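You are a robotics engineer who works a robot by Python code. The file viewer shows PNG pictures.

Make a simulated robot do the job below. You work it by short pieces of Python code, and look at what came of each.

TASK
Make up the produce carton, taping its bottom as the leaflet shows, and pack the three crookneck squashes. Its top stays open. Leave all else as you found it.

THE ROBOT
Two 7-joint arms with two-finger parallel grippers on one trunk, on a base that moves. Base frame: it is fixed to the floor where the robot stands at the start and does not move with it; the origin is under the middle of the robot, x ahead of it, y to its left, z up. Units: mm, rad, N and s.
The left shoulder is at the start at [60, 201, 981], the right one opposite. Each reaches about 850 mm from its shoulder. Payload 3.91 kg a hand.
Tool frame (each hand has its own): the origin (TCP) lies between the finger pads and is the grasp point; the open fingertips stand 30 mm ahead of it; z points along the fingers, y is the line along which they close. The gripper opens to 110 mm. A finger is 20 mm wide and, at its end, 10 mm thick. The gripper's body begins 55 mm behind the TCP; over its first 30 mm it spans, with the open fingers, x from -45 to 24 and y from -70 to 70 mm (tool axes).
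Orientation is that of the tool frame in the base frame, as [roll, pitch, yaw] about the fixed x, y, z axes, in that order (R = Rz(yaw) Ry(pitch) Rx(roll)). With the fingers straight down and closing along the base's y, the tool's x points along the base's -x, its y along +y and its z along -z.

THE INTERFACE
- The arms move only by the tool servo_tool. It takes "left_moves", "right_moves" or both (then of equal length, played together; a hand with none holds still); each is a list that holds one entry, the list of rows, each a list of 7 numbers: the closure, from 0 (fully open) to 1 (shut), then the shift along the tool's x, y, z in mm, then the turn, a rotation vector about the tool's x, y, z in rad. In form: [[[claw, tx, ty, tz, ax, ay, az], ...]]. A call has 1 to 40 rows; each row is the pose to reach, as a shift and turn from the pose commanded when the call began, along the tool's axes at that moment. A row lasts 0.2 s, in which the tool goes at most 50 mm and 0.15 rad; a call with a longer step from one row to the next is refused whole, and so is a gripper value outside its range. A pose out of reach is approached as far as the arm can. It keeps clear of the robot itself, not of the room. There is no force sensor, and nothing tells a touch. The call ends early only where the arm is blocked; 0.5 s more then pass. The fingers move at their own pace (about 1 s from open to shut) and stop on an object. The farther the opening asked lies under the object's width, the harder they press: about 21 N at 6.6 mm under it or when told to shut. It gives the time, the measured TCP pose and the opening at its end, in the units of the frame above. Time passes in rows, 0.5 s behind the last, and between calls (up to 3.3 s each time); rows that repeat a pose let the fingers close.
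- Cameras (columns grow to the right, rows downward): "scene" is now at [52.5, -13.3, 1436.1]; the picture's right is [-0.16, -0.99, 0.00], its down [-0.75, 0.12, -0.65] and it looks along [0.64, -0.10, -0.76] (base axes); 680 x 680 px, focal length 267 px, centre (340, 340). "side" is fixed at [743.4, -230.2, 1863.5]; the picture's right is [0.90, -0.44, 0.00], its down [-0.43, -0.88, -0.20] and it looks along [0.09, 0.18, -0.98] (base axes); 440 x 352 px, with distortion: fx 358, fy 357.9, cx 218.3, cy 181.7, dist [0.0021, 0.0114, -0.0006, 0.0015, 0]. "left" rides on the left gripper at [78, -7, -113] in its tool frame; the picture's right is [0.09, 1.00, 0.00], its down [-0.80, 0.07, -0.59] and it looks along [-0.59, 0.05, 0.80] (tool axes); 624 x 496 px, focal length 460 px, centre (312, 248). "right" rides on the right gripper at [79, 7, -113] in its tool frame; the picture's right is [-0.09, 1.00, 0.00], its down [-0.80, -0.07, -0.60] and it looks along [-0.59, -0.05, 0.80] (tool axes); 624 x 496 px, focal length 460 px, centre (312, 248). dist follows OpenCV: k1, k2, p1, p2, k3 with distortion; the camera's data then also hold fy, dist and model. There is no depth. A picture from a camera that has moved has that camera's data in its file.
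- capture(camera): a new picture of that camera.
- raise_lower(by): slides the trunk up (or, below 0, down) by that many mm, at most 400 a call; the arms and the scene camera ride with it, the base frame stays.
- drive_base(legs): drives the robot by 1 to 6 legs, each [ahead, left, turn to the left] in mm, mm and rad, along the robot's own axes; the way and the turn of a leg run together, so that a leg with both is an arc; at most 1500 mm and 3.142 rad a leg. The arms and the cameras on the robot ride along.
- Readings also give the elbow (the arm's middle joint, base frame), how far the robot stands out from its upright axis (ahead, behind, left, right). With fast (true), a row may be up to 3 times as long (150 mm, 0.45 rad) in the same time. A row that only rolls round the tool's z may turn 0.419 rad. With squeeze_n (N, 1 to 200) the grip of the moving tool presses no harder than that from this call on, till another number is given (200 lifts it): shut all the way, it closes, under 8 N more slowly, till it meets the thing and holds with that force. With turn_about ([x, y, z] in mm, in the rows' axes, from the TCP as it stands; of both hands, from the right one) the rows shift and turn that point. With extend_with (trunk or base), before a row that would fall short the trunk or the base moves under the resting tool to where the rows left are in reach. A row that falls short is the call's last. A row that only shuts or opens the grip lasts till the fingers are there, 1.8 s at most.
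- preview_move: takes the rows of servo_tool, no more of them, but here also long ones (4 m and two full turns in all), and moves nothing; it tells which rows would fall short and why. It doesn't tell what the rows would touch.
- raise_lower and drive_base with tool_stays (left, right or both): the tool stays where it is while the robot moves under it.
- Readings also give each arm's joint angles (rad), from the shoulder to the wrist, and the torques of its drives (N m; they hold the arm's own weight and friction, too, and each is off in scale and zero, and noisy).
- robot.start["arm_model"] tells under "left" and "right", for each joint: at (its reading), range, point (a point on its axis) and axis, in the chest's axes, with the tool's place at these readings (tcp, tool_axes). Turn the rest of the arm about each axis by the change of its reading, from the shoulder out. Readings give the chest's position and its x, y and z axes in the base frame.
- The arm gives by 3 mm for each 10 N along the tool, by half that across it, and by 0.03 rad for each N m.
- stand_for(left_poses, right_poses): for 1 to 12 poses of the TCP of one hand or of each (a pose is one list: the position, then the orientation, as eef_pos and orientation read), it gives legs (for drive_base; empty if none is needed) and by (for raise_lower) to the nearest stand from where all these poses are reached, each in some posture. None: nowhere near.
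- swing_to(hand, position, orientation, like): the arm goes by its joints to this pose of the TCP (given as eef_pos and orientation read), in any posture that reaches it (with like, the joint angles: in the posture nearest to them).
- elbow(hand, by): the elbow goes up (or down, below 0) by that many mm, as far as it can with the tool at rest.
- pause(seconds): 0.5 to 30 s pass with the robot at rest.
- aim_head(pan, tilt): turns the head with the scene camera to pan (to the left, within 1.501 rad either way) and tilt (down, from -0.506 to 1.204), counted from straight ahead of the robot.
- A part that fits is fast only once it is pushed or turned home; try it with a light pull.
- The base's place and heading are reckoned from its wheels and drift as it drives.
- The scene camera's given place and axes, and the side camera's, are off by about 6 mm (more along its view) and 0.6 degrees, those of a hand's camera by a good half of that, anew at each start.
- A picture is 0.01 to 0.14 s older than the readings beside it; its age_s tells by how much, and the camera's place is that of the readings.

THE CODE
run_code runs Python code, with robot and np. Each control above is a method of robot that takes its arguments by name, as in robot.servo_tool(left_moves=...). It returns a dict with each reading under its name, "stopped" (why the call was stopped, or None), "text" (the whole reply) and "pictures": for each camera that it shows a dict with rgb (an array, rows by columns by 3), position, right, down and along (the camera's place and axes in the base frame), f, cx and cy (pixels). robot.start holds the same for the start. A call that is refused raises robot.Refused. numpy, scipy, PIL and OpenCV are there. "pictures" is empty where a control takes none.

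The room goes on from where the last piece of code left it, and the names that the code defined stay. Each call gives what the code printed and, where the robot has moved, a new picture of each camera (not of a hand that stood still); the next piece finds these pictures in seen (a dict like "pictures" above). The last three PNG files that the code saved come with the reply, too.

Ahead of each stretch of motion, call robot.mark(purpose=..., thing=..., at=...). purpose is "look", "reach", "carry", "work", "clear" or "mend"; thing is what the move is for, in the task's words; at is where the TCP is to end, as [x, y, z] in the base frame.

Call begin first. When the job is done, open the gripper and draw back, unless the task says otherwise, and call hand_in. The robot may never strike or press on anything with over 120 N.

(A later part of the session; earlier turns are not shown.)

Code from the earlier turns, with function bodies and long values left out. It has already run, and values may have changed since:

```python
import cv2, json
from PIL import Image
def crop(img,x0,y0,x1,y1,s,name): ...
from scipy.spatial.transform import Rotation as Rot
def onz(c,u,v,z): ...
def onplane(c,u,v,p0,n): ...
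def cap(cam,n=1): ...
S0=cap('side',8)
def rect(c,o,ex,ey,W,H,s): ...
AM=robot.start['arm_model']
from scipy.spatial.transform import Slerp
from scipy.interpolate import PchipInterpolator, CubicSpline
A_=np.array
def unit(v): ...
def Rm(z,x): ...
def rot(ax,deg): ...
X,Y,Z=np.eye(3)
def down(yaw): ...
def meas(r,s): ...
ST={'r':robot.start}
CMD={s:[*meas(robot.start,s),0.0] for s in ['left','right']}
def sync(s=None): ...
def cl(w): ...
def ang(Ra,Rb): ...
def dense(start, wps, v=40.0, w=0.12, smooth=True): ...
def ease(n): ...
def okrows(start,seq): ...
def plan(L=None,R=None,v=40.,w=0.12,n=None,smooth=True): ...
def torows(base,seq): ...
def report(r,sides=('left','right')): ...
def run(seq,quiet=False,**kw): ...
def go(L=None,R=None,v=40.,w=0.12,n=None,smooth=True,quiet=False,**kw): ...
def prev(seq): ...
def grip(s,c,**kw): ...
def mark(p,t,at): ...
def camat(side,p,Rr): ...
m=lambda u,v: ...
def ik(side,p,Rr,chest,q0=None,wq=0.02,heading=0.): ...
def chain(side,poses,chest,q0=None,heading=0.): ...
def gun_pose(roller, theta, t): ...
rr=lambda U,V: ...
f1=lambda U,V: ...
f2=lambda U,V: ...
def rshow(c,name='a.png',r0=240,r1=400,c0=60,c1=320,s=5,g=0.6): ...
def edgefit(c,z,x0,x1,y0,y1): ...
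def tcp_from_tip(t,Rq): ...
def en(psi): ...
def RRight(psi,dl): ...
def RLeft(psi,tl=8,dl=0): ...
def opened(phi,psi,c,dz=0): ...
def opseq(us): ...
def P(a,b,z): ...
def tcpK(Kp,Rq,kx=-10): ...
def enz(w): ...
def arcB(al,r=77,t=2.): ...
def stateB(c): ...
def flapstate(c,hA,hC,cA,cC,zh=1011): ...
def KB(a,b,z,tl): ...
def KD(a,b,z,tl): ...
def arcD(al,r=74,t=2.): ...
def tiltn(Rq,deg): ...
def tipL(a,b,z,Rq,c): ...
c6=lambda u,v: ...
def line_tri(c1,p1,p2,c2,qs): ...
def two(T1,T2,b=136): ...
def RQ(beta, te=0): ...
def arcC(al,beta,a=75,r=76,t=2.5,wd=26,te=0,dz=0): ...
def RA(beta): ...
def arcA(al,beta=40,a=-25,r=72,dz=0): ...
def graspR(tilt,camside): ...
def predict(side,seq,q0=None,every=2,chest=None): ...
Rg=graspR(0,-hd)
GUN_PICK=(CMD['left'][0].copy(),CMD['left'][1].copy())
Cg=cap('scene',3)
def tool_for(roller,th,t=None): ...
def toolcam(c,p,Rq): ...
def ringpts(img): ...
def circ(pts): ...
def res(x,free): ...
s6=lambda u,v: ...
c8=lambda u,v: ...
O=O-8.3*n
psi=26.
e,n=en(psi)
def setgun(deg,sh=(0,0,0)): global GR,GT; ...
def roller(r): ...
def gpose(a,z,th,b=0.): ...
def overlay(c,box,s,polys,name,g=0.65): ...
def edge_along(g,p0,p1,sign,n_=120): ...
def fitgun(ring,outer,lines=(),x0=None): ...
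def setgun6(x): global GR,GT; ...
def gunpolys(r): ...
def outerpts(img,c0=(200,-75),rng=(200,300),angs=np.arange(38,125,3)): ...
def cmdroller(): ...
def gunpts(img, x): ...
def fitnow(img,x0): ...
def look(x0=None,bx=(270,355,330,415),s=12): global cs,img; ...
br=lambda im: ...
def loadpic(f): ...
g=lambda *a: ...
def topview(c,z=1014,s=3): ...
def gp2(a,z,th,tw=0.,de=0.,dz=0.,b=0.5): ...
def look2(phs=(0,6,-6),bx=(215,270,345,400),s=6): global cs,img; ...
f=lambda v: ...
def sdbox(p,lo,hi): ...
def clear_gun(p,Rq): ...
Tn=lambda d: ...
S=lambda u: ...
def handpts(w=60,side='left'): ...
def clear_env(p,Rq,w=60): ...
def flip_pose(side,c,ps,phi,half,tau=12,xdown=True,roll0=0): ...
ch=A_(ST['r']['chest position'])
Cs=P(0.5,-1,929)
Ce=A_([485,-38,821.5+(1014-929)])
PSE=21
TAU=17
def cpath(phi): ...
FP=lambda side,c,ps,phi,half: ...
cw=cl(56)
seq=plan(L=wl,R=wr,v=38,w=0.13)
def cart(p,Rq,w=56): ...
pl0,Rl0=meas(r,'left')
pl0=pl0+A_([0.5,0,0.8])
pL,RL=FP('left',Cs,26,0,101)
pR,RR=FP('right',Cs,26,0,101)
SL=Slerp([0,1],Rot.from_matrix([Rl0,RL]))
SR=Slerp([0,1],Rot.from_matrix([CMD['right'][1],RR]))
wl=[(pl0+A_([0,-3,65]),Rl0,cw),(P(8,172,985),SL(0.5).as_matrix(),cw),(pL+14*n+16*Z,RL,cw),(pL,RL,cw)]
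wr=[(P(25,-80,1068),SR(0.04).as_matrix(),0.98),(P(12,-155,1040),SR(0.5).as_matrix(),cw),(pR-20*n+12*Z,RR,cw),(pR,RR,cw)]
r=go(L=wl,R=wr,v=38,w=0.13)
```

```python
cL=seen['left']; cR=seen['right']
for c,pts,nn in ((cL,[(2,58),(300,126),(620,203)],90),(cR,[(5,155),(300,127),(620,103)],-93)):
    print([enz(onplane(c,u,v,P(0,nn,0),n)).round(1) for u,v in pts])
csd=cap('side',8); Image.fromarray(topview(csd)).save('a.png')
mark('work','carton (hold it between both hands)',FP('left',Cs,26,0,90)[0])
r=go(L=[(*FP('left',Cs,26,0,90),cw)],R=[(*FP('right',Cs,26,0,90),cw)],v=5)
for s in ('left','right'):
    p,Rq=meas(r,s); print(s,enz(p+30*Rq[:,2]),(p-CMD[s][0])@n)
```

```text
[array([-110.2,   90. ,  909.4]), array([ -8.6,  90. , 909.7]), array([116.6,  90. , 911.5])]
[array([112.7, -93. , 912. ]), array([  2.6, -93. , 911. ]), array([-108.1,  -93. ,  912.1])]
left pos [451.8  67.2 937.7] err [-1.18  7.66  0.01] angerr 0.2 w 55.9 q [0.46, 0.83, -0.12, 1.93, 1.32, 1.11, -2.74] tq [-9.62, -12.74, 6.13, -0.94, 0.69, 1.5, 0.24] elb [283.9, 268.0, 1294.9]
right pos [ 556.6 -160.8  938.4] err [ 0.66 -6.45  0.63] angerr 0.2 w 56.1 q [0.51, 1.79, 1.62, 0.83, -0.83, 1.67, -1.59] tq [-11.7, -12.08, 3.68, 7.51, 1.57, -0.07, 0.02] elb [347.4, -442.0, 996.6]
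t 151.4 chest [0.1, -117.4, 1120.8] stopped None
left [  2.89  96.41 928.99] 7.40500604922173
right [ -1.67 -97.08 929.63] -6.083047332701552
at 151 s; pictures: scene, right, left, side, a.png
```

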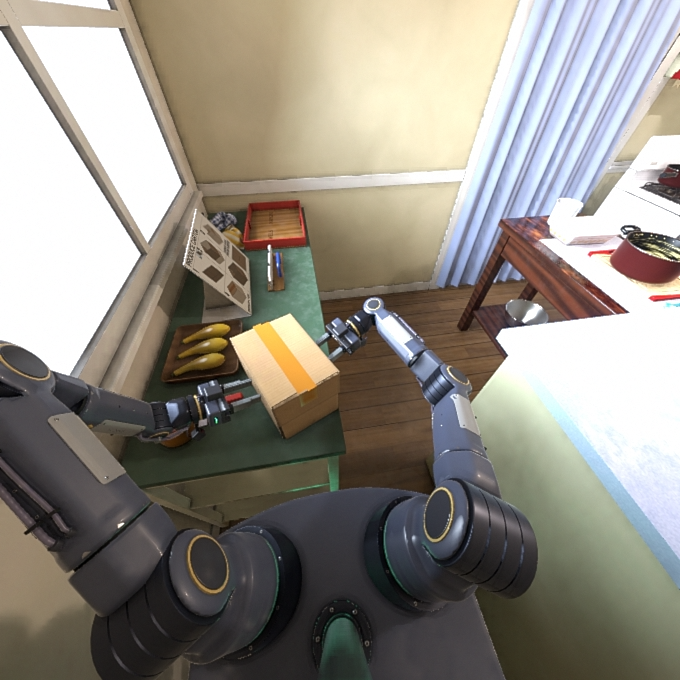

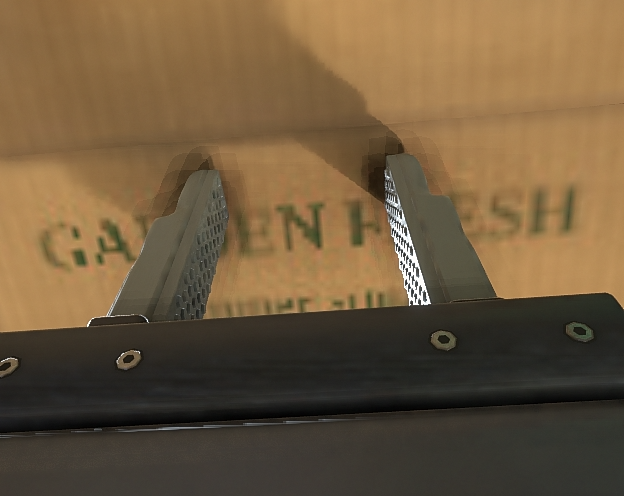

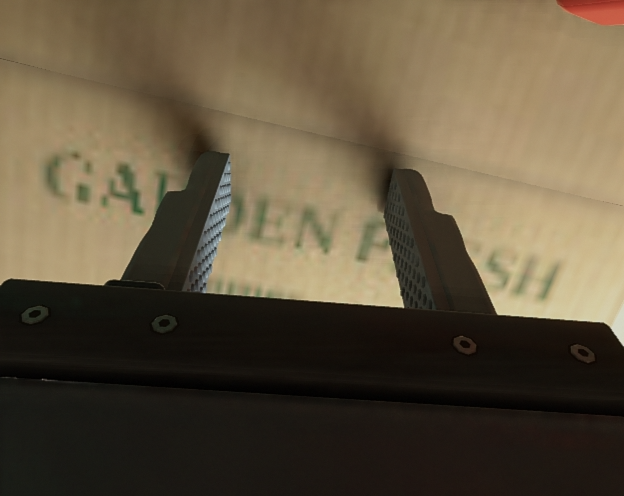

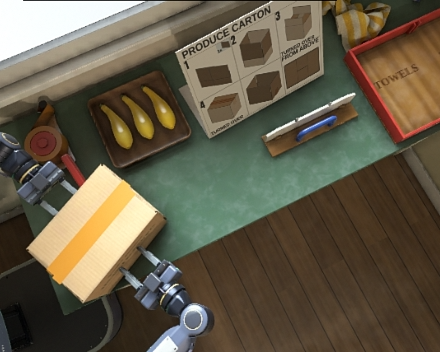

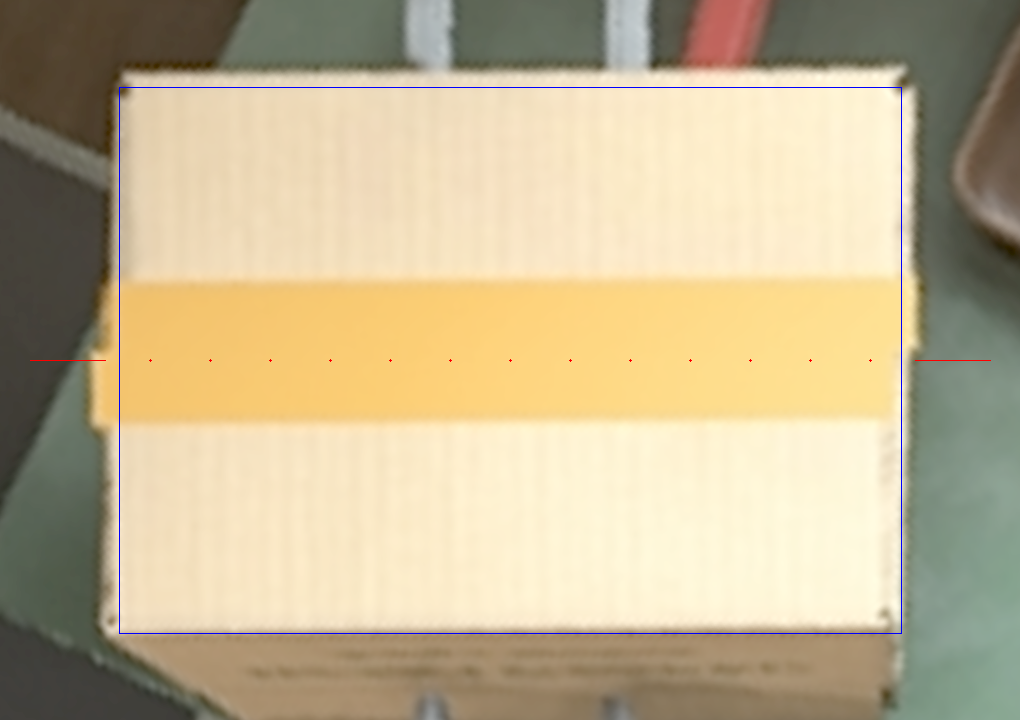

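```python
N=32; us=ease(N); rowsL=[];rowsR=[]
for dz in (4,12):
    c=Cs+Z*dz; rowsL.append((*FP('left',c,26,0,90.5),cw)); rowsR.append((*FP('right',c,26,0,90.5),cw))
for u in us:
    phi=180*u; c,ps=cpath(phi); half=88.5+2*abs(np.cos(np.radians(phi)))
    rowsL.append((*FP('left',c,ps,phi,half),cw)); rowsR.append((*FP('right',c,ps,phi,half),cw))
seq={'left':rowsL,'right':rowsR}; print(len(rowsL),okrows(CMD['left'],rowsL),okrows(CMD['right'],rowsR))
print([int(cpath(p_)[0][2]-821.5-max(134*np.sin(np.radians(p_))+108*np.cos(np.radians(p_)),134*np.sin(np.radians(p_))-85*np.cos(np.radians(p_)))) for p_ in range(0,181,10)])
tx=robot.preview_move(left_moves=[torows(CMD['left'],rowsL)],right_moves=[torows(CMD['right'],rowsR)])['text']; print(tx)
if tx.startswith('every row'):
    mark('carry','carton (turn it upright)',rowsL[-1][0])
    r=run(seq); print([l for l in r['text'].split('\n') if 'reach' in l])
    cs=cap('scene',10); crop(br(cs['rgb']),215,300,355,450,7,'a.png')
```

```text
34 True True
[21, 25, 23, 21, 20, 18, 19, 25, 35, 50, 36, 26, 21, 19, 19, 21, 24, 24, 19]
right hand would fall short: row 34 (row 34: joint 2, 7 at its end (1 is at the shoulder); short by 2.0 mm and 1.466 rad; another posture of the arm reaches the last pose; with extend_with the robot looks for a place from which the rows are in reach)
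at 151 s; pictures: scene, side
```

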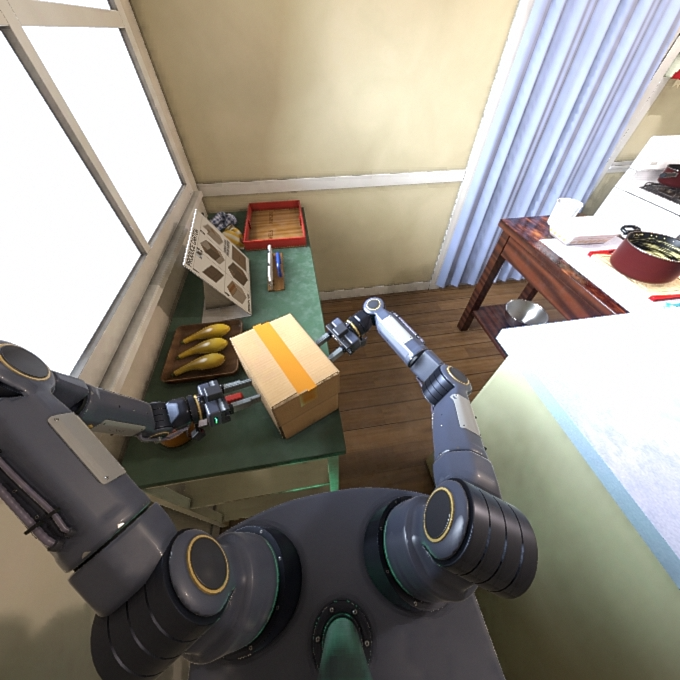

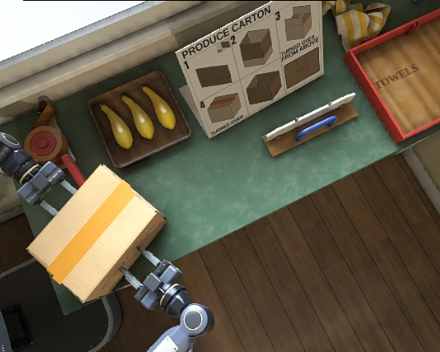

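```python
def torows(base,seq):
    p0,R0=base[0],base[1]; out=[]; pv=np.zeros(3)
    for p,Rr,c in seq:
        v=Rot.from_matrix(R0.T@Rr).as_rotvec(); a=np.linalg.norm(v)
        if a>2 and v@pv<0: v=v*(1-2*np.pi/a)
        pv=v; out.append([float(c),*map(float,R0.T@(p-p0)),*map(float,v)])
    return out
rl,rr=torows(CMD['left'],rowsL),torows(CMD['right'],rowsR)
print(np.round(rl[-3:],2),np.round(rr[-3:],2),np.linalg.norm(np.diff(A_(rl)[:,4:],axis=0),axis=1).max(),np.linalg.norm(np.diff(A_(rr)[:,4:],axis=0),axis=1).max())
tx=robot.preview_move(left_moves=[rl],right_moves=[rr])['text']; print(tx)
if tx.startswith('every row'):
    mark('carry','carton (turn it upright)',rowsL[-1][0])
    r=run(seq); print([l for l in r['text'].split('\n') if 'reach' in l])
    cs=cap('scene',10); crop(br(cs['rgb']),215,300,355,450,7,'a.png')
```

```text
[[  0.49  -7.63  -5.17 -20.12  -0.01   0.08  -3.02]
 [  0.49   3.28  -2.92 -16.72  -0.02   0.11  -3.08]
 [  0.49   8.11  -1.93 -15.22  -0.02   0.13  -3.11]] [[  0.49 -18.02  24.05  12.28   0.    -0.17   3.06]
 [  0.49  -6.97  23.42  15.61   0.    -0.15   3.13]
 [  0.49  -2.08  23.14  17.08  -0.    -0.13   3.16]] 0.11023088479058128 0.1112717977352473
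every row is in reach
left pos [442.4  79.5 933.5] err [-1.03  5.79 -1.19] angerr 0.3 w 56.2 q [0.31, 0.88, -0.36, 1.87, 1.29, 1.31, 0.4] tq [-8.71, -15.12, 4.68, -1.24, 1.06, 1.69, 0.14] elb [305.0, 236.2, 1296.8]
right pos [ 530.5 -154.8  933.2] err [ 2.79 -5.53 -1.57] angerr 0.4 w 56.1 q [0.57, 1.5, 1.02, 1.11, -0.23, 1.3, 1.35] tq [-11.55, -12.98, 7.98, 5.44, 1.82, 0.57, -0.03] elb [343.1, -500.9, 1082.3]
t 158.7 chest [1.1, -118.1, 1121.8] stopped None
[]
at 159 s; pictures: scene, right, left, side, a.png
```

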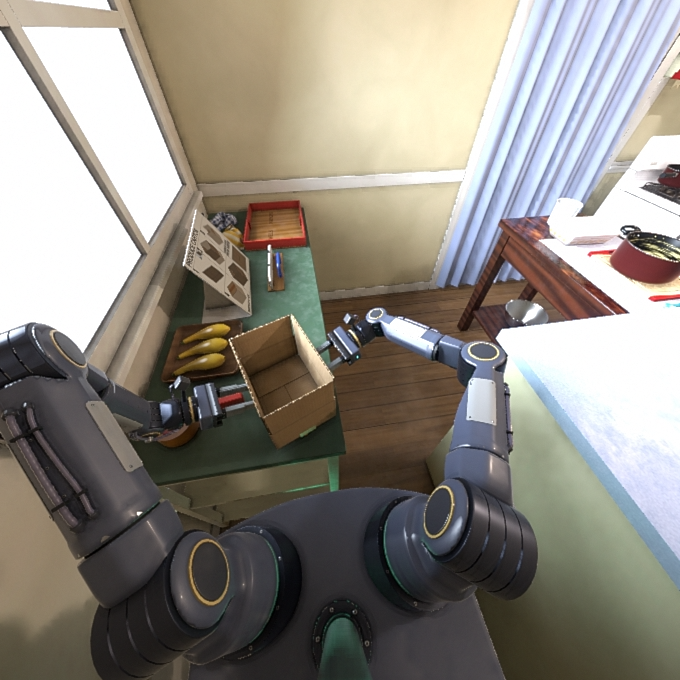

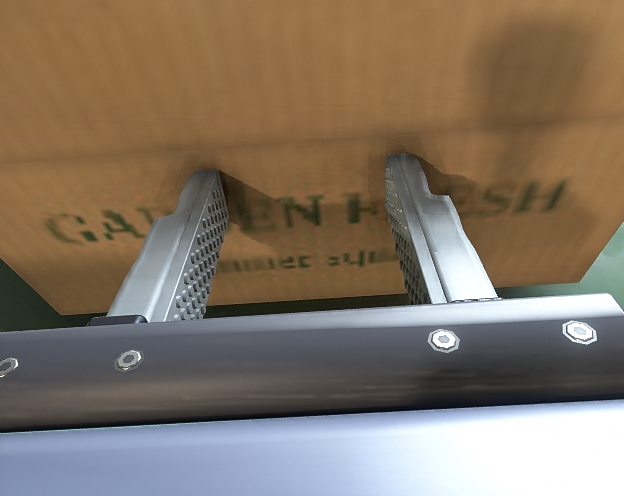

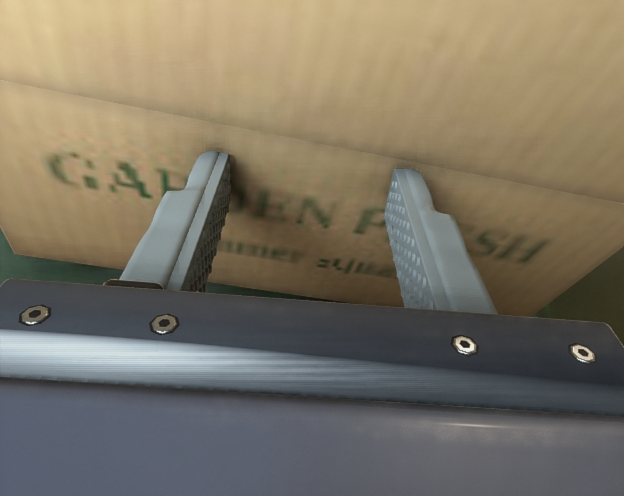

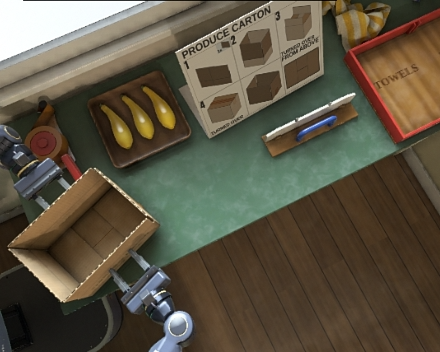

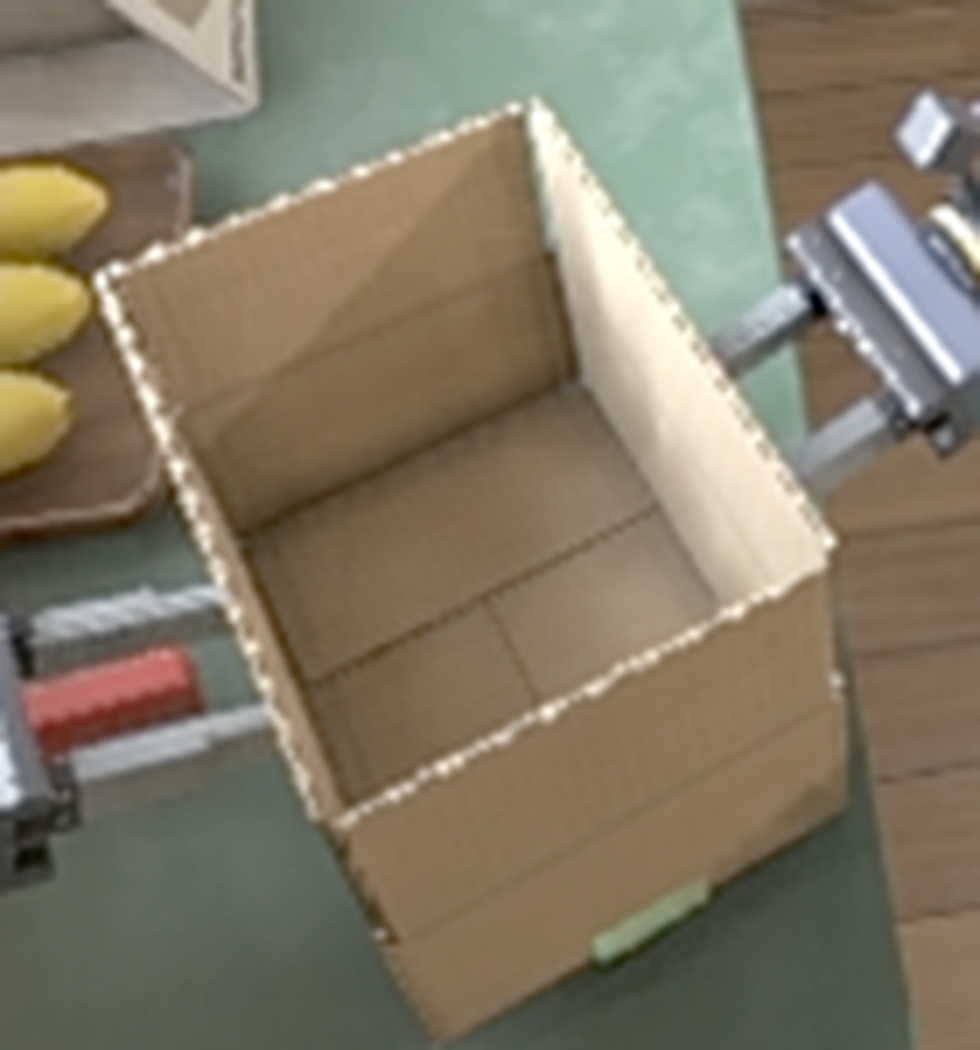

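```python
cs=cap('scene',40)
e2,n2=en(PSE); c2=A_([486,-38,0.])
w1=rect(cs,c2-132*e2+120*n2+Z*800,-n2,Z,240,260,4)
w1=(np.clip((w1.astype(float)-30)/(190-30),0,1)*255).astype(np.uint8)
for zz in range(820,1041,20): cv2.line(w1,(0,int((1060-zz)*4)),(20,int((1060-zz)*4)),(255,0,0),1)
Image.fromarray(w1).save('a.png')
crop(br(cs['rgb']),285,410,335,450,20,'b.png')
```

```text
at 159 s; pictures: a.png, b.png
```

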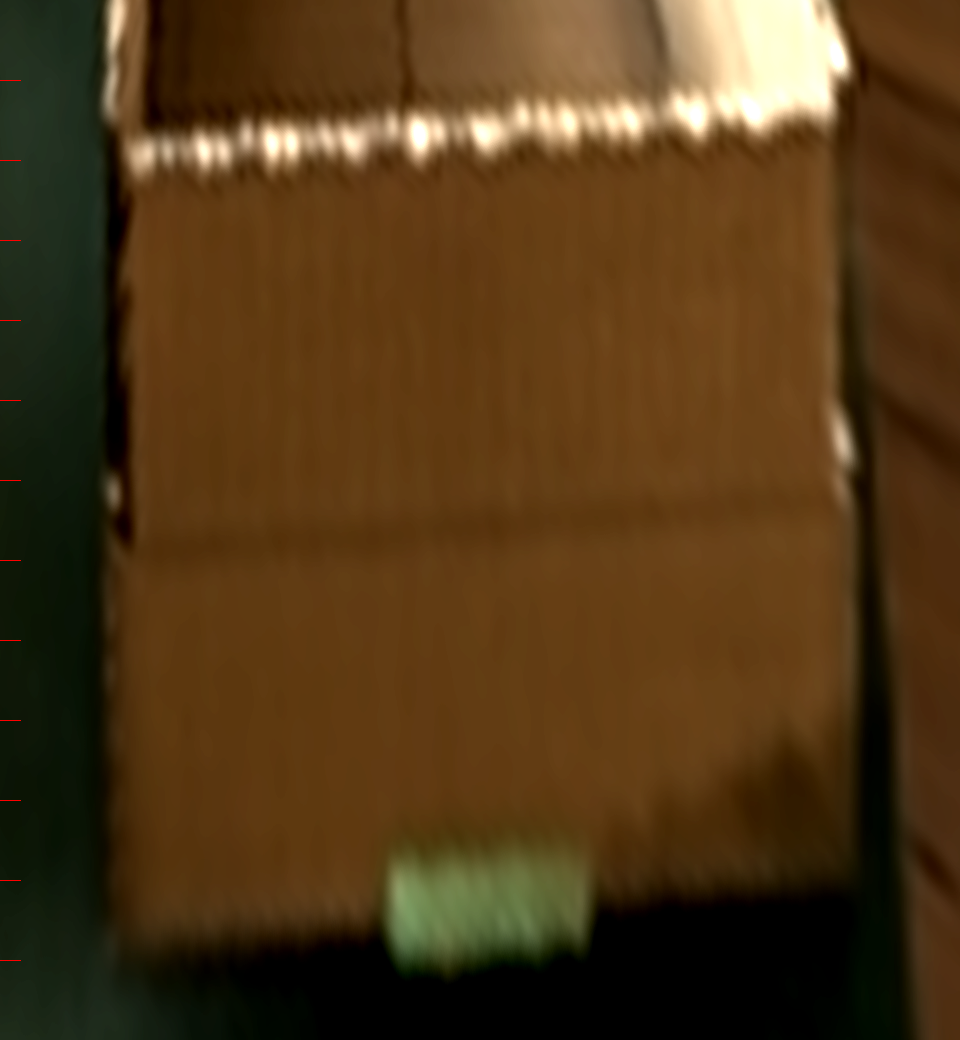

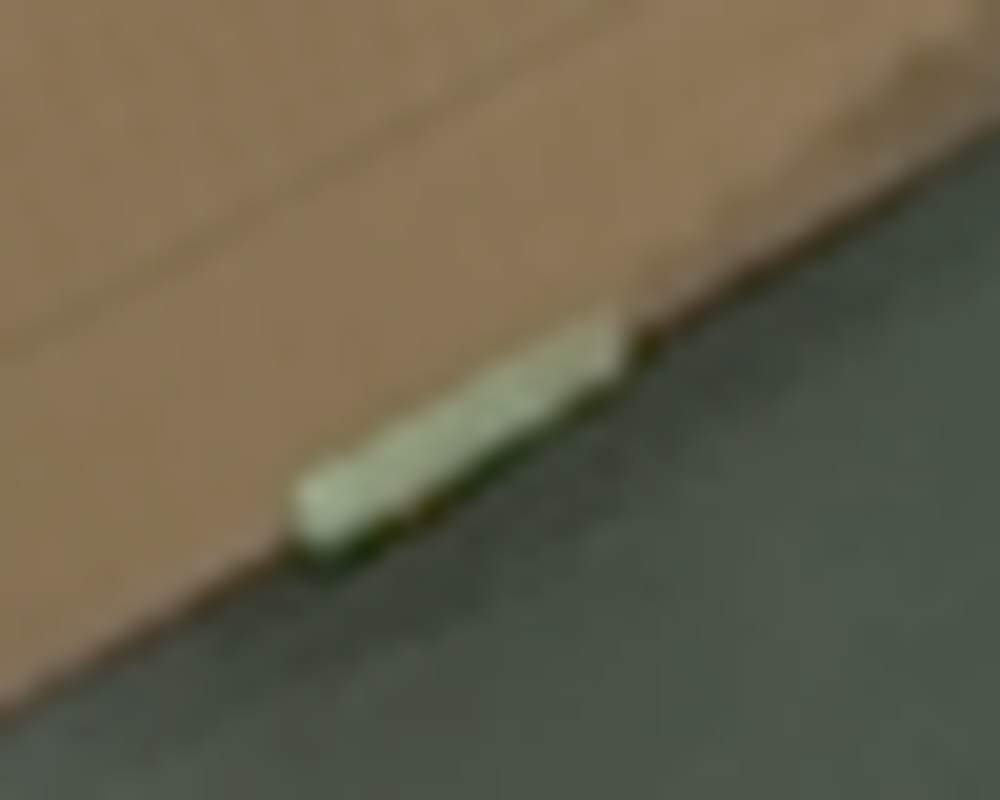

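```python
setgun6([0,1.5,0,1.5,0,0])
def gpf(c,ps,a,z,th,tw=0.,b=0.):
    e_,n_=en(ps); p,Rq=tool_for(A_([c[0],c[1],0.])+a*e_+b*n_+Z*z,th,t=e_); return p,rot(n_,tw)@Rq
for c,ps in (((485,-38),21),((520,-52),12),((560,-60),8),((600,-62),5)):
    for cz in (1121,1020,920,820):
        out=[]
        for z in (842,882):
            p,Rq=gpf(c,ps,-145,z,103,-11)
            q,er,ea,pts=ik('left',p,Rq,A_([0,-117.5,cz]),A_([-0.08,0.4,-0.07,2.44,1.97,1.2,-2.89]))
            out.append('err %.0f %.0f q %s elb %s wr %s'%(er,ea,q.round(2),pts[3].round(),pts[5].round()))
        print(c,ps,cz,out[0]); 
```

```text
(485, -38) 21 1121 err 0 0 q [ 1.34  1.6   1.08  2.5   0.59 -0.05 -2.95] elb [136. 389. 998.] wr [ 238.   95. 1020.]
(485, -38) 21 1020 err 9 3 q [-1.11  0.9  -1.35  2.58  1.99  1.96 -2.95] elb [ 176.  -65. 1300.] wr [ 239.   90. 1037.]
(485, -38) 21 920 err 0 0 q [-0.14 -0.05 -0.    2.5   1.77  1.02 -2.8 ] elb [  40.  202. 1236.] wr [ 238.   95. 1020.]
(485, -38) 21 820 err 0 0 q [-0.14 -0.28  0.14  2.29  1.58  0.88 -2.28] elb [ -35.  208. 1121.] wr [ 238.   95. 1020.]
(520, -52) 12 1121 err 0 0 q [ 1.15  1.26  0.98  2.32  0.78  0.38 -2.95] elb [ 191.  395. 1117.] wr [ 297.  118. 1020.]
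(520, -52) 12 1020 err 0 0 q [ 1.08  0.82  1.15  2.39  1.22  0.56 -2.95] elb [ 175.  368. 1163.] wr [ 297.  118. 1020.]
(520, -52) 12 920 err 0 0 q [-0.09  0.09 -0.08  2.32  1.51  1.2  -2.68] elb [  88.  197. 1237.] wr [ 297.  118. 1020.]
(520, -52) 12 820 err 0 0 q [-0.12 -0.12  0.03  2.14  1.43  1.12 -2.25] elb [  19.  204. 1134.] wr [ 297.  118. 1020.]
(560, -60) 8 1121 err 0 0 q [ 0.93  1.09  0.81  2.15  0.91  0.66 -2.95] elb [ 237.  364. 1186.] wr [ 350.  125. 1020.]
(560, -60) 8 1020 err 0 0 q [ 0.42  0.52  0.34  2.21  1.36  1.13 -2.95] elb [ 213.  249. 1272.] wr [ 350.  125. 1020.]
(560, -60) 8 920 err 0 0 q [-0.09  0.22 -0.11  2.15  1.44  1.28 -2.62] elb [ 131.  191. 1233.] wr [ 349.  125. 1020.]
(560, -60) 8 820 err 0 0 q [-0.14  0.04 -0.03  1.99  1.37  1.23 -2.25] elb [  70.  198. 1138.] wr [ 349.  125. 1020.]
(600, -62) 5 1121 err 0 0 q [ 0.66  0.96  0.53  1.97  1.04  0.96 -2.95] elb [ 277.  310. 1247.] wr [ 400.  134. 1020.]
(600, -62) 5 1020 err 0 0 q [-0.    0.58 -0.17  2.03  1.4   1.41 -2.88] elb [ 244.  180. 1286.] wr [ 399.  134. 1020.]
(600, -62) 5 920 err 0 0 q [-0.09  0.33 -0.15  1.98  1.38  1.37 -2.56] elb [ 168.  185. 1224.] wr [ 399.  134. 1020.]
(600, -62) 5 820 err 0 0 q [-0.15  0.17 -0.1   1.83  1.34  1.33 -2.22] elb [ 115.  190. 1136.] wr [ 399.  134. 1020.]
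at 159 s; pictures: none, as the robot has not moved
```

```python
C2_=A_([530,-55,906.]); PS2=10
wl=[(*FP('left',C2_+Z*16,PS2,180,90.5),cw),(*FP('left',C2_,PS2,180,90.5),cw)]
wr=[(*FP('right',C2_+Z*16,PS2,180,90.5),cw),(*FP('right',C2_,PS2,180,90.5),cw)]
c0=cpath(180)[0]; rowsL=[];rowsR=[]
for u in ease(10):
    c=c0+(C2_-c0)*min(1,u*1.25); c[2]=c0[2]+(C2_[2]-c0[2])*u**3; ps=PSE+(PS2-PSE)*min(1,u*1.25)
    rowsL.append((*FP('left',c,ps,180,90.5),cw)); rowsR.append((*FP('right',c,ps,180,90.5),cw))
for h in (90.5,95,104,116):
    rowsL.append((*FP('left',C2_,PS2,180,h),cw)); rowsR.append((*FP('right',C2_,PS2,180,h),cw))
for a in rowsL[::3]+rowsL[-1:]: print({k:int(v) for k,v in clear_env(a[0],a[1],56).items()})
tx=robot.preview_move(left_moves=[torows(CMD['left'],rowsL)],right_moves=[torows(CMD['right'],rowsR)])['text']; print(tx)
```

```text
{'table': 83, 'roll': 41, 'handle': 37, 'sill': 48, 'tray': 113}
{'table': 81, 'roll': 40, 'handle': 31, 'sill': 50, 'tray': 87}
{'table': 74, 'roll': 39, 'handle': 26, 'sill': 54, 'tray': 62}
{'table': 63, 'roll': 39, 'handle': 19, 'sill': 58, 'tray': 50}
{'table': 63, 'roll': 28, 'handle': 19, 'sill': 46, 'tray': 50}
{'table': 63, 'roll': 27, 'handle': 17, 'sill': 36, 'tray': 51}
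every row is in reach
at 159 s; pictures: scene, side
```

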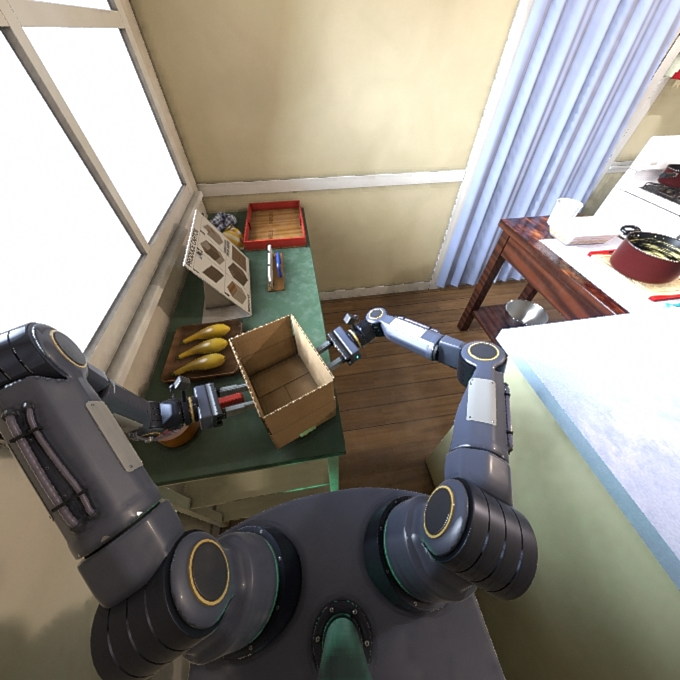

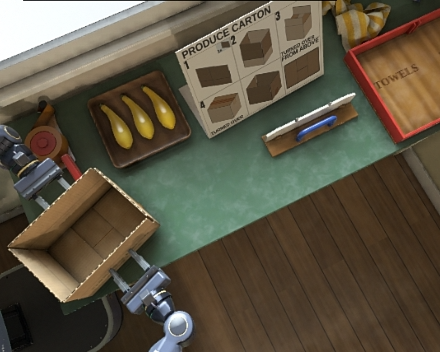

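```python
mark('carry','carton',rowsL[9][0])
r=run({'left':rowsL[:11],'right':rowsR[:11]})
mark('clear','carton',rowsL[-1][0])
r=run({'left':rowsL[11:],'right':rowsR[11:]})
O_old,psi_old=O.copy(),psi
O=A_([530,-55,0.]); psi=10; e,n=en(psi)
csd=cap('side',12); cs=cap('scene',12)
Image.fromarray(np.vstack([topview(csd,1013),topview(cs,1013)])).save('a.png')
```

```text
left pos [510.9  67.2 913.7] err [ 0.39  4.61 -0.99] angerr 0.4 w 56.2 q [0.26, 1.06, -0.34, 1.47, 1.18, 1.42, 0.62] tq [-10.18, -15.65, 4.52, -1.8, 1.2, 0.66, 0.15] elb [346.6, 209.6, 1248.5]
right pos [ 553.3 -178.2  915.4] err [ 2.6  -5.82  0.63] angerr 0.5 w 56.1 q [0.65, 1.5, 1.01, 1.15, -0.21, 1.15, 1.34] tq [-11.65, -11.79, 8.07, 4.65, 1.69, 0.68, 0.09] elb [328.6, -520.7, 1075.3]
t 161.3 chest [1.0, -118.5, 1121.5] stopped None
left pos [506.3  87.1 914.6] err [ 0.22 -0.6  -0.09] angerr 0.2 w 55.8 q [0.29, 1.06, -0.35, 1.45, 1.15, 1.45, 0.62] tq [-5.09, -18.31, 0.01, -3.31, 0.51, 0.89, 0.13] elb [341.3, 221.6, 1248.1]
right pos [ 555.2 -197.4  915.5] err [0.07 0.09 0.73] angerr 0.2 w 55.9 q [0.67, 1.49, 1.0, 1.11, -0.2, 1.21, 1.33] tq [-6.37, -15.86, 6.98, 0.26, 0.99, 0.36, -0.08] elb [323.9, -523.7, 1078.8]
t 162.3 chest [1.2, -118.3, 1121.4] stopped None
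at 162 s; pictures: scene, right, left, side, a.png
```

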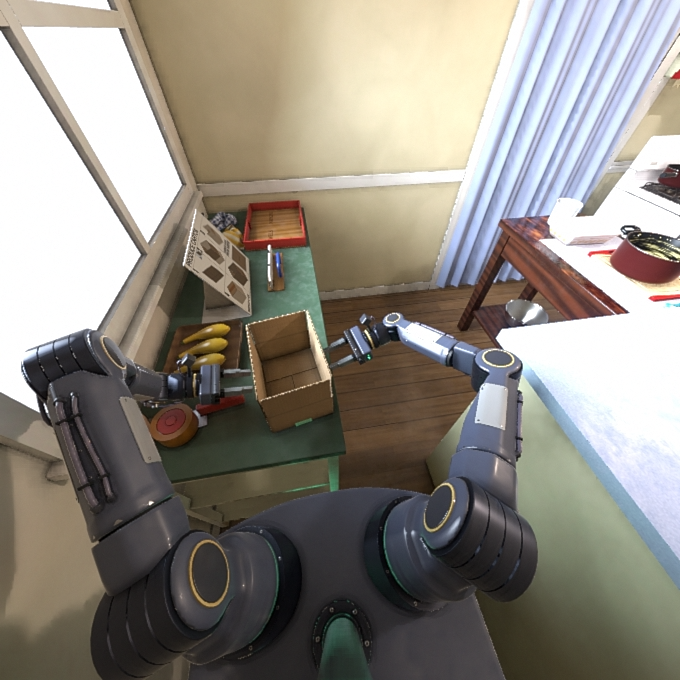

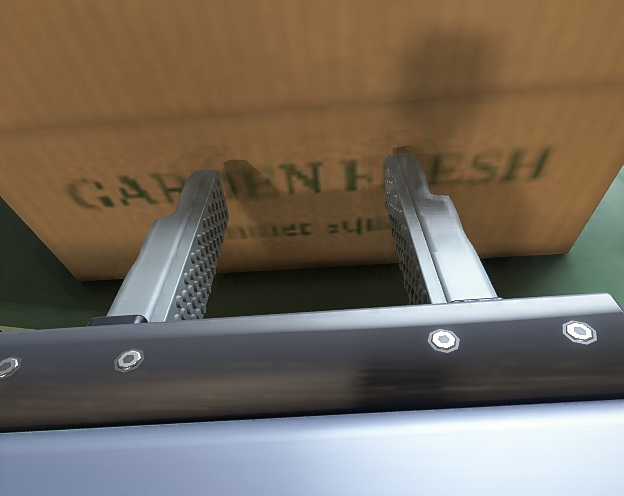

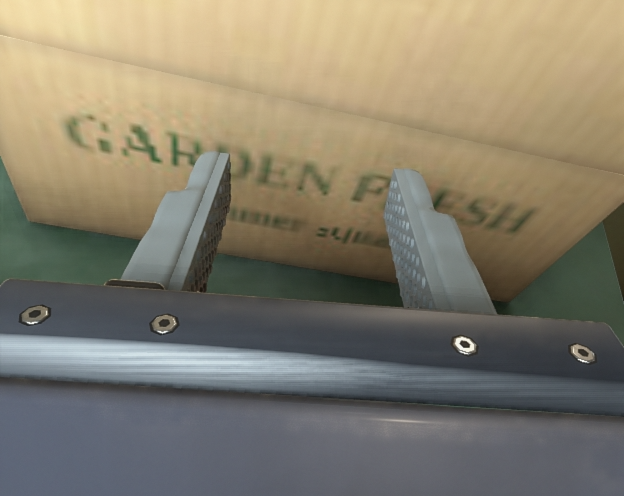

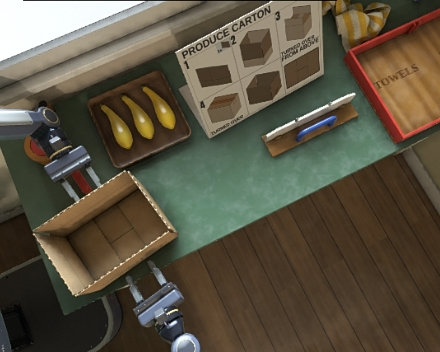

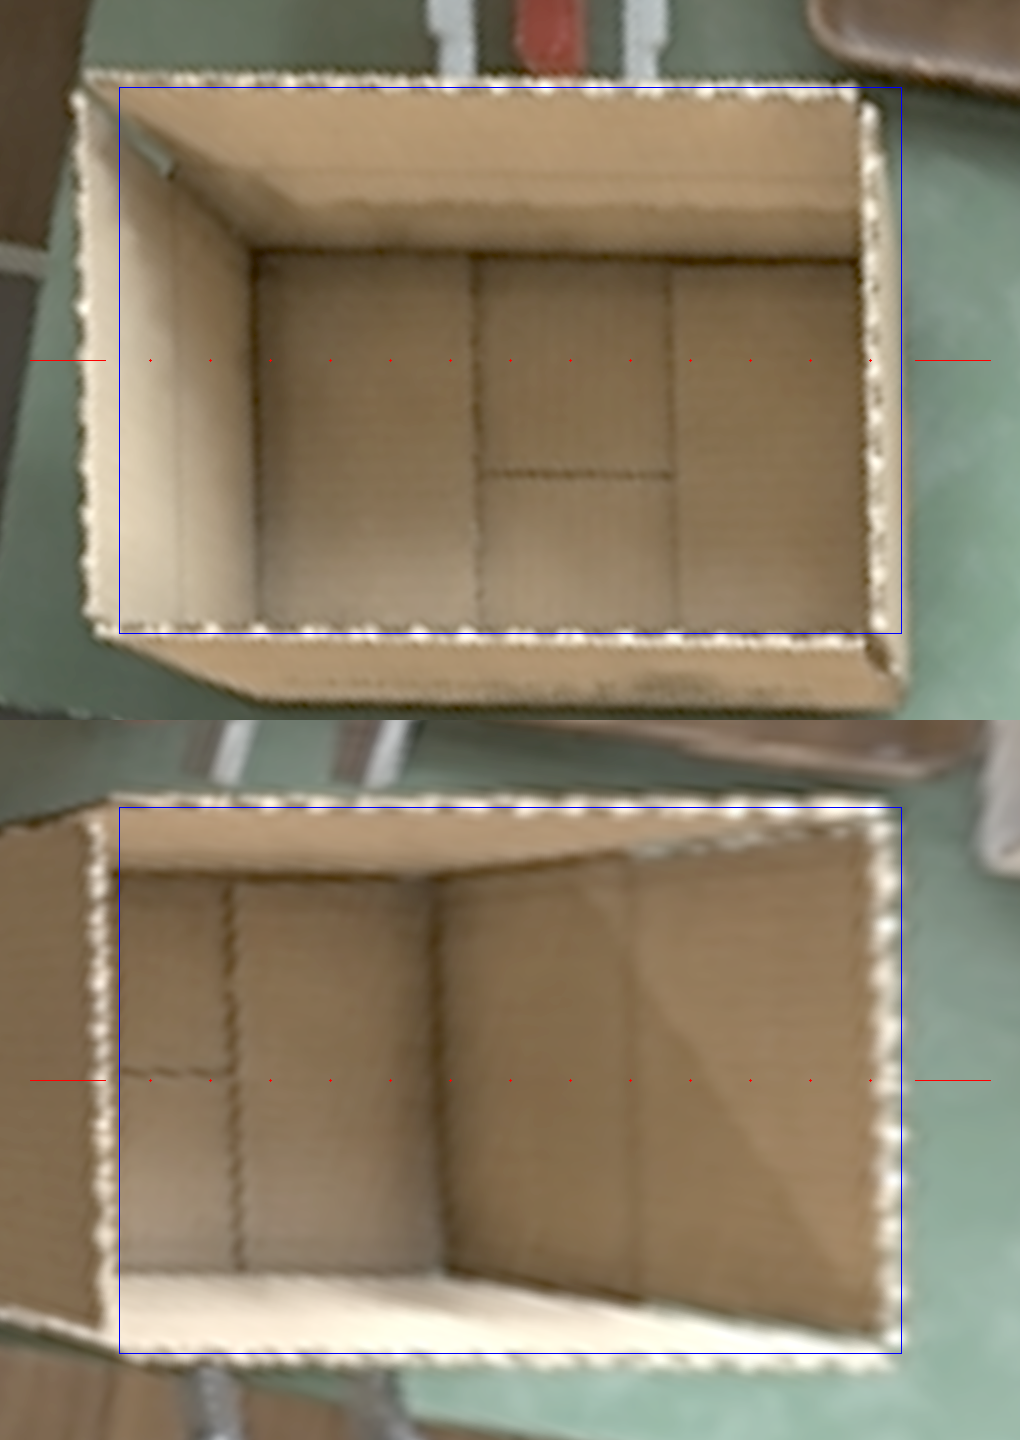

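```python
cL=cap('left',3); cR=cap('right',3)
pts=[onz(cL,30,221,823),onz(cL,505,302,823),onz(cR,82,281,823),onz(cR,568,254,823)]
print([enz(p_).round(1) for p_ in pts])
print([enz(onplane(cL,u,v,P(0,93,0),n)).round(1) for u,v in ((2,36),(620,173))],[enz(onplane(cR,u,v,P(0,-93,0),n)).round(1) for u,v in ((2,130),(620,88))])
o=A_([345,70,878.]); ims=[]
for c in (Cg,cs,S0,csd): ims.append(br(rect(c,o,X,Y,200,350,2)))
Image.fromarray(np.hstack(ims)).save('a.png')
```

```text
[array([121.4,  88.9, 823. ]), array([-129.9,   96.2,  823. ]), array([-132.7,  -92.5,  823. ]), array([123.4, -96.7, 823. ])]
[array([103.3,  93. , 924.6]), array([-122.2,   93. ,  920.5])] [array([-111.8,  -93. ,  924.1]), array([109. , -93. , 918.7])]
at 162 s; pictures: a.png
```

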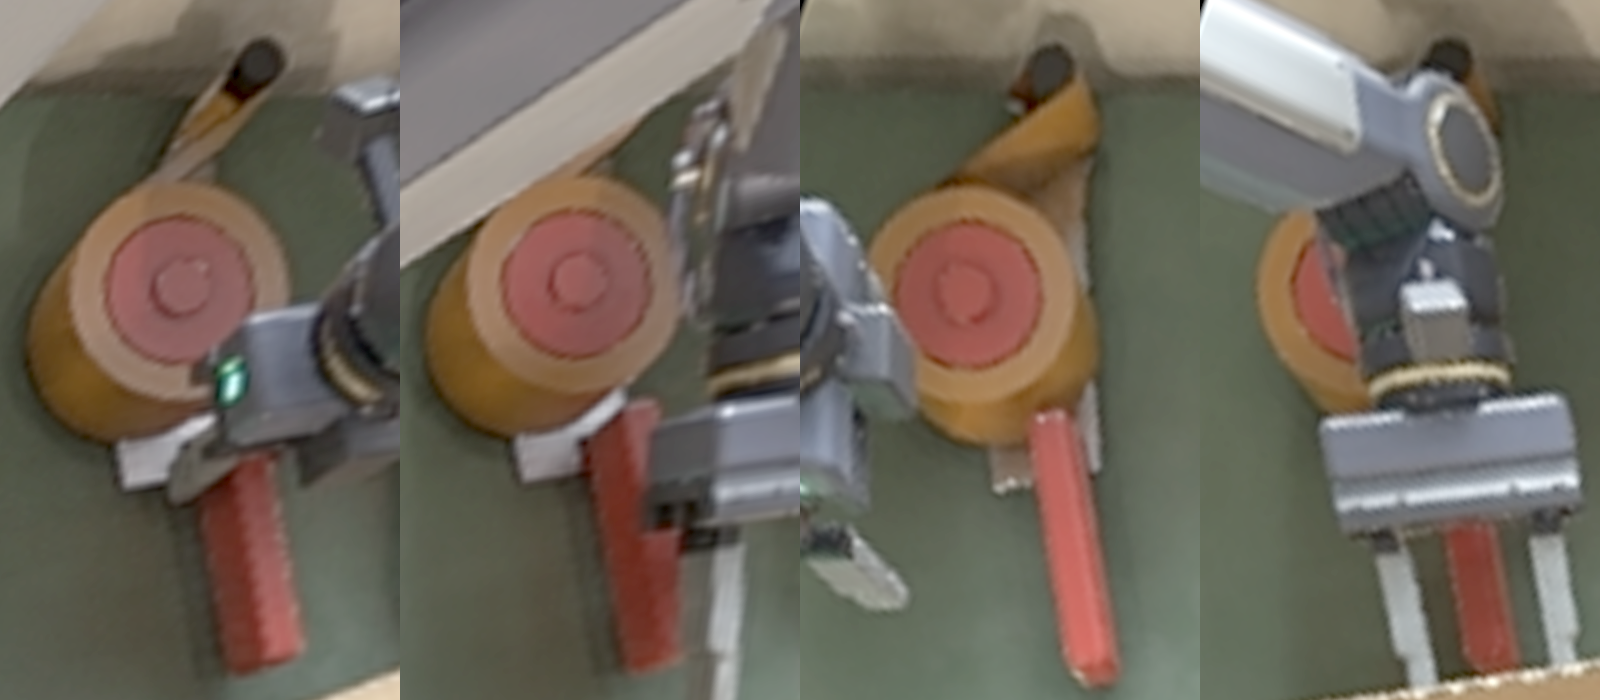

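```python
O=P(-5.5,-1,0); psi=8.8; e,n=en(psi); print(O)
def cart(p,Rq,w=56):
    # clearance from the four upright walls with their flaps
    W=p+handpts(w)@Rq.T; E=A_([enz(w_) for w_ in W])
    bs=[([-133,90,820],[133,94,1014]),([-133,-94,820],[133,-90,1014]),([-133,-94,820],[-129,94,1014]),([129,-94,820],[133,94,1014])]
    return min(sdbox(E,A_(a,float),A_(b,float)).min() for a,b in bs)
pg=GUN_PICK[0]+A_([-2,0.5,0])
Rmid=Rm(unit(-n-1.1*Z),-e)
wl=[(P(-5,158,960),Slerp([0,1],Rot.from_matrix([CMD['left'][1],Rmid]))(0.55).as_matrix(),cw),(P(-12,185,975),Rmid,cw),(pg+A_([0,-2,75]),Rg,cw),(pg,Rg,cw)]
RH=RQ(0); SR=Slerp([0,1],Rot.from_matrix([CMD['right'][1],RH]))
wr=[(P(5,-165,975),SR(0.2).as_matrix(),0.7),(P(12,-135,1065),SR(0.65).as_matrix(),0.9),(P(20,-40,1075),SR(0.95).as_matrix(),0.9),(P(20,0,1062),RH,0.9)]
seq=plan(L=wl,R=wr,v=40,w=0.135)
for a,b in zip(seq['left'],seq['right']):
    print(enz(a[0]).round(),{k:int(v) for k,v in clear_env(a[0],a[1],56).items()},int(cart(a[0],a[1])),'|',enz(b[0]).round(),int(cart(b[0],b[1],110*(1-b[2]))))
predict('left',seq['left'],every=5); predict('right',seq['right'],every=5)
print(robot.preview_move(left_moves=[torows(CMD['left'],seq['left'])],right_moves=[torows(CMD['right'],seq['right'])])['text'])
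```

```text
[524.76 -56.94   0.  ]
[  3. 146. 917.] {'table': 66, 'roll': 30, 'handle': 21, 'sill': 33, 'tray': 55} 20 | [   8. -145.  918.] 18
[  2. 146. 923.] {'table': 75, 'roll': 37, 'handle': 26, 'sill': 31, 'tray': 66} 18 | [   8. -149.  927.] 21
[  1. 147. 930.] {'table': 84, 'roll': 46, 'handle': 33, 'sill': 30, 'tray': 80} 17 | [   7. -155.  939.] 25
[  0. 149. 937.] {'table': 88, 'roll': 49, 'handle': 41, 'sill': 30, 'tray': 87} 16 | [   6. -159.  950.] 28
[ -1. 150. 944.] {'table': 90, 'roll': 55, 'handle': 46, 'sill': 32, 'tray': 96} 16 | [   5. -163.  961.] 31
[ -2. 153. 950.] {'table': 91, 'roll': 58, 'handle': 45, 'sill': 41, 'tray': 106} 16 | [   5. -165.  971.] 33
[ -3. 155. 955.] {'table': 93, 'roll': 54, 'handle': 45, 'sill': 51, 'tray': 117} 16 | [   5. -165.  980.] 32
[ -5. 157. 959.] {'table': 94, 'roll': 57, 'handle': 44, 'sill': 62, 'tray': 122} 17 | [   5. -164.  989.] 32
[ -6. 160. 962.] {'table': 95, 'roll': 61, 'handle': 45, 'sill': 75, 'tray': 126} 19 | [   5. -163.  998.] 31
[ -7. 164. 966.] {'table': 97, 'roll': 65, 'handle': 46, 'sill': 87, 'tray': 125} 21 | [   6. -162. 1008.] 29
[ -9. 168. 969.] {'table': 99, 'roll': 70, 'handle': 48, 'sill': 96, 'tray': 123} 25 | [   6. -160. 1017.] 28
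[-10. 173. 972.] {'table': 101, 'roll': 76, 'handle': 50, 'sill': 106, 'tray': 121} 30 | [   7. -158. 1026.] 27
[-11. 178. 974.] {'table': 103, 'roll': 82, 'handle': 52, 'sill': 110, 'tray': 119} 35 | [   8. -156. 1034.] 26
[-12. 183. 975.] {'table': 105, 'roll': 75, 'handle': 54, 'sill': 109, 'tray': 117} 40 | [   8. -153. 1042.] 28
[-12. 189. 975.] {'table': 105, 'roll': 69, 'handle': 55, 'sill': 107, 'tray': 116} 45 | [   9. -149. 1048.] 30
[-13. 195. 975.] {'table': 105, 'roll': 68, 'handle': 55, 'sill': 104, 'tray': 115} 51 | [  10. -146. 1054.] 31
[-13. 201. 974.] {'table': 105, 'roll': 69, 'handle': 54, 'sill': 99, 'tray': 114} 58 | [  11. -142. 1059.] 31
[-13. 209. 972.] {'table': 104, 'roll': 68, 'handle': 54, 'sill': 96, 'tray': 113} 66 | [  11. -138. 1063.] 31
[-13. 216. 971.] {'table': 104, 'roll': 60, 'handle': 53, 'sill': 95, 'tray': 111} 76 | [  12. -134. 1065.] 30
[-13. 224. 969.] {'table': 103, 'roll': 54, 'handle': 52, 'sill': 94, 'tray': 109} 86 | [  13. -128. 1067.] 29
[-12. 231. 966.] {'table': 101, 'roll': 48, 'handle': 51, 'sill': 84, 'tray': 107} 96 | [  14. -120. 1069.] 27
[-12. 238. 962.] {'table': 100, 'roll': 44, 'handle': 49, 'sill': 76, 'tray': 105} 105 | [  15. -109. 1071.] 27
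[-12. 245. 958.] {'table': 98, 'roll': 41, 'handle': 47, 'sill': 69, 'tray': 102} 112 | [  16.  -97. 1072.] 26
[-12. 251. 954.] {'table': 95, 'roll': 39, 'handle': 45, 'sill': 65, 'tray': 99} 115 | [  17.  -84. 1073.] 26
[-11. 256. 948.] {'table': 92, 'roll': 36, 'handle': 41, 'sill': 63, 'tray': 95} 117 | [  18.  -70. 1074.] 28
[-11. 259. 942.] {'table': 88, 'roll': 34, 'handle': 37, 'sill': 62, 'tray': 91} 120 | [  19.  -55. 1075.] 35
[-11. 262. 935.] {'table': 83, 'roll': 26, 'handle': 33, 'sill': 64, 'tray': 87} 122 | [  20.  -40. 1075.] 46
[-11. 263. 908.] {'table': 56, 'roll': 17, 'handle': 5, 'sill': 55, 'tray': 73} 123 | [  20.  -21. 1070.] 59
[-11. 264. 874.] {'table': 22, 'roll': 16, 'handle': -3, 'sill': 54, 'tray': 66} 121 | [  20.   -6. 1064.] 71
[-11. 264. 860.] {'table': 8, 'roll': 16, 'handle': -3, 'sill': 54, 'tray': 62} 121 | [  20.   -0. 1062.] 76
 0 err 0 0 q  0.29  1.06 -0.35  1.44  1.14  1.45  0.61 elb [ 342.  219. 1250.] wr [482. 282. 978.]
 5 err 0 0 q  0.21  0.92 -0.36  1.46  0.94  1.39  0.18 elb [ 323.  206. 1295.] wr [ 498.  275. 1046.]
10 err 0 0 q  0.16  0.77 -0.35  1.56  0.77  1.21 -0.33 elb [ 291.  201. 1338.] wr [ 486.  263. 1103.]
15 err 0 0 q  0.14  0.67 -0.32  1.60  0.56  1.08 -0.80 elb [ 267.  202. 1361.] wr [ 477.  259. 1137.]
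20 err 0 0 q  0.08  0.68 -0.34  1.54  0.22  1.07 -1.15 elb [ 271.  189. 1364.] wr [ 497.  243. 1156.]
25 err 0 0 q  0.01  0.66 -0.35  1.65 -0.11  0.81 -1.48 elb [ 268.  177. 1371.] wr [ 482.  210. 1147.]
29 err 0 0 q  0.07  0.84 -0.34  1.68 -0.17  0.56 -1.56 elb [ 310.  178. 1329.] wr [ 474.  202. 1065.]
 0 err 0 0 q  0.66  1.49  1.00  1.10 -0.20  1.22  1.32 elb [ 326. -524. 1078.] wr [ 591. -391.  980.]
 5 err 0 0 q  0.57  1.34  1.01  1.04 -0.30  1.41  1.24 elb [ 338. -512. 1134.] wr [ 617. -389. 1068.]
10 err 0 0 q  0.43  1.23  1.00  0.99 -0.43  1.55  1.12 elb [ 350. -483. 1183.] wr [ 630. -350. 1151.]
15 err 0 0 q  0.28  1.15  0.98  0.95 -0.57  1.64  0.99 elb [ 356. -447. 1224.] wr [ 628. -295. 1221.]
20 err 0 0 q  0.14  1.10  0.95  0.98 -0.74  1.64  0.86 elb [ 358. -412. 1252.] wr [ 609. -227. 1260.]
25 err 0 0 q -0.06  1.11  0.90  1.01 -0.92  1.60  0.80 elb [ 361. -354. 1271.] wr [ 571. -124. 1278.]
29 err 0 0 q -0.20  1.16  0.86  0.99 -1.02  1.56  0.80 elb [ 364. -308. 1270.] wr [ 545.  -54. 1267.]
every row is in reach
at 162 s; pictures: scene, side
```

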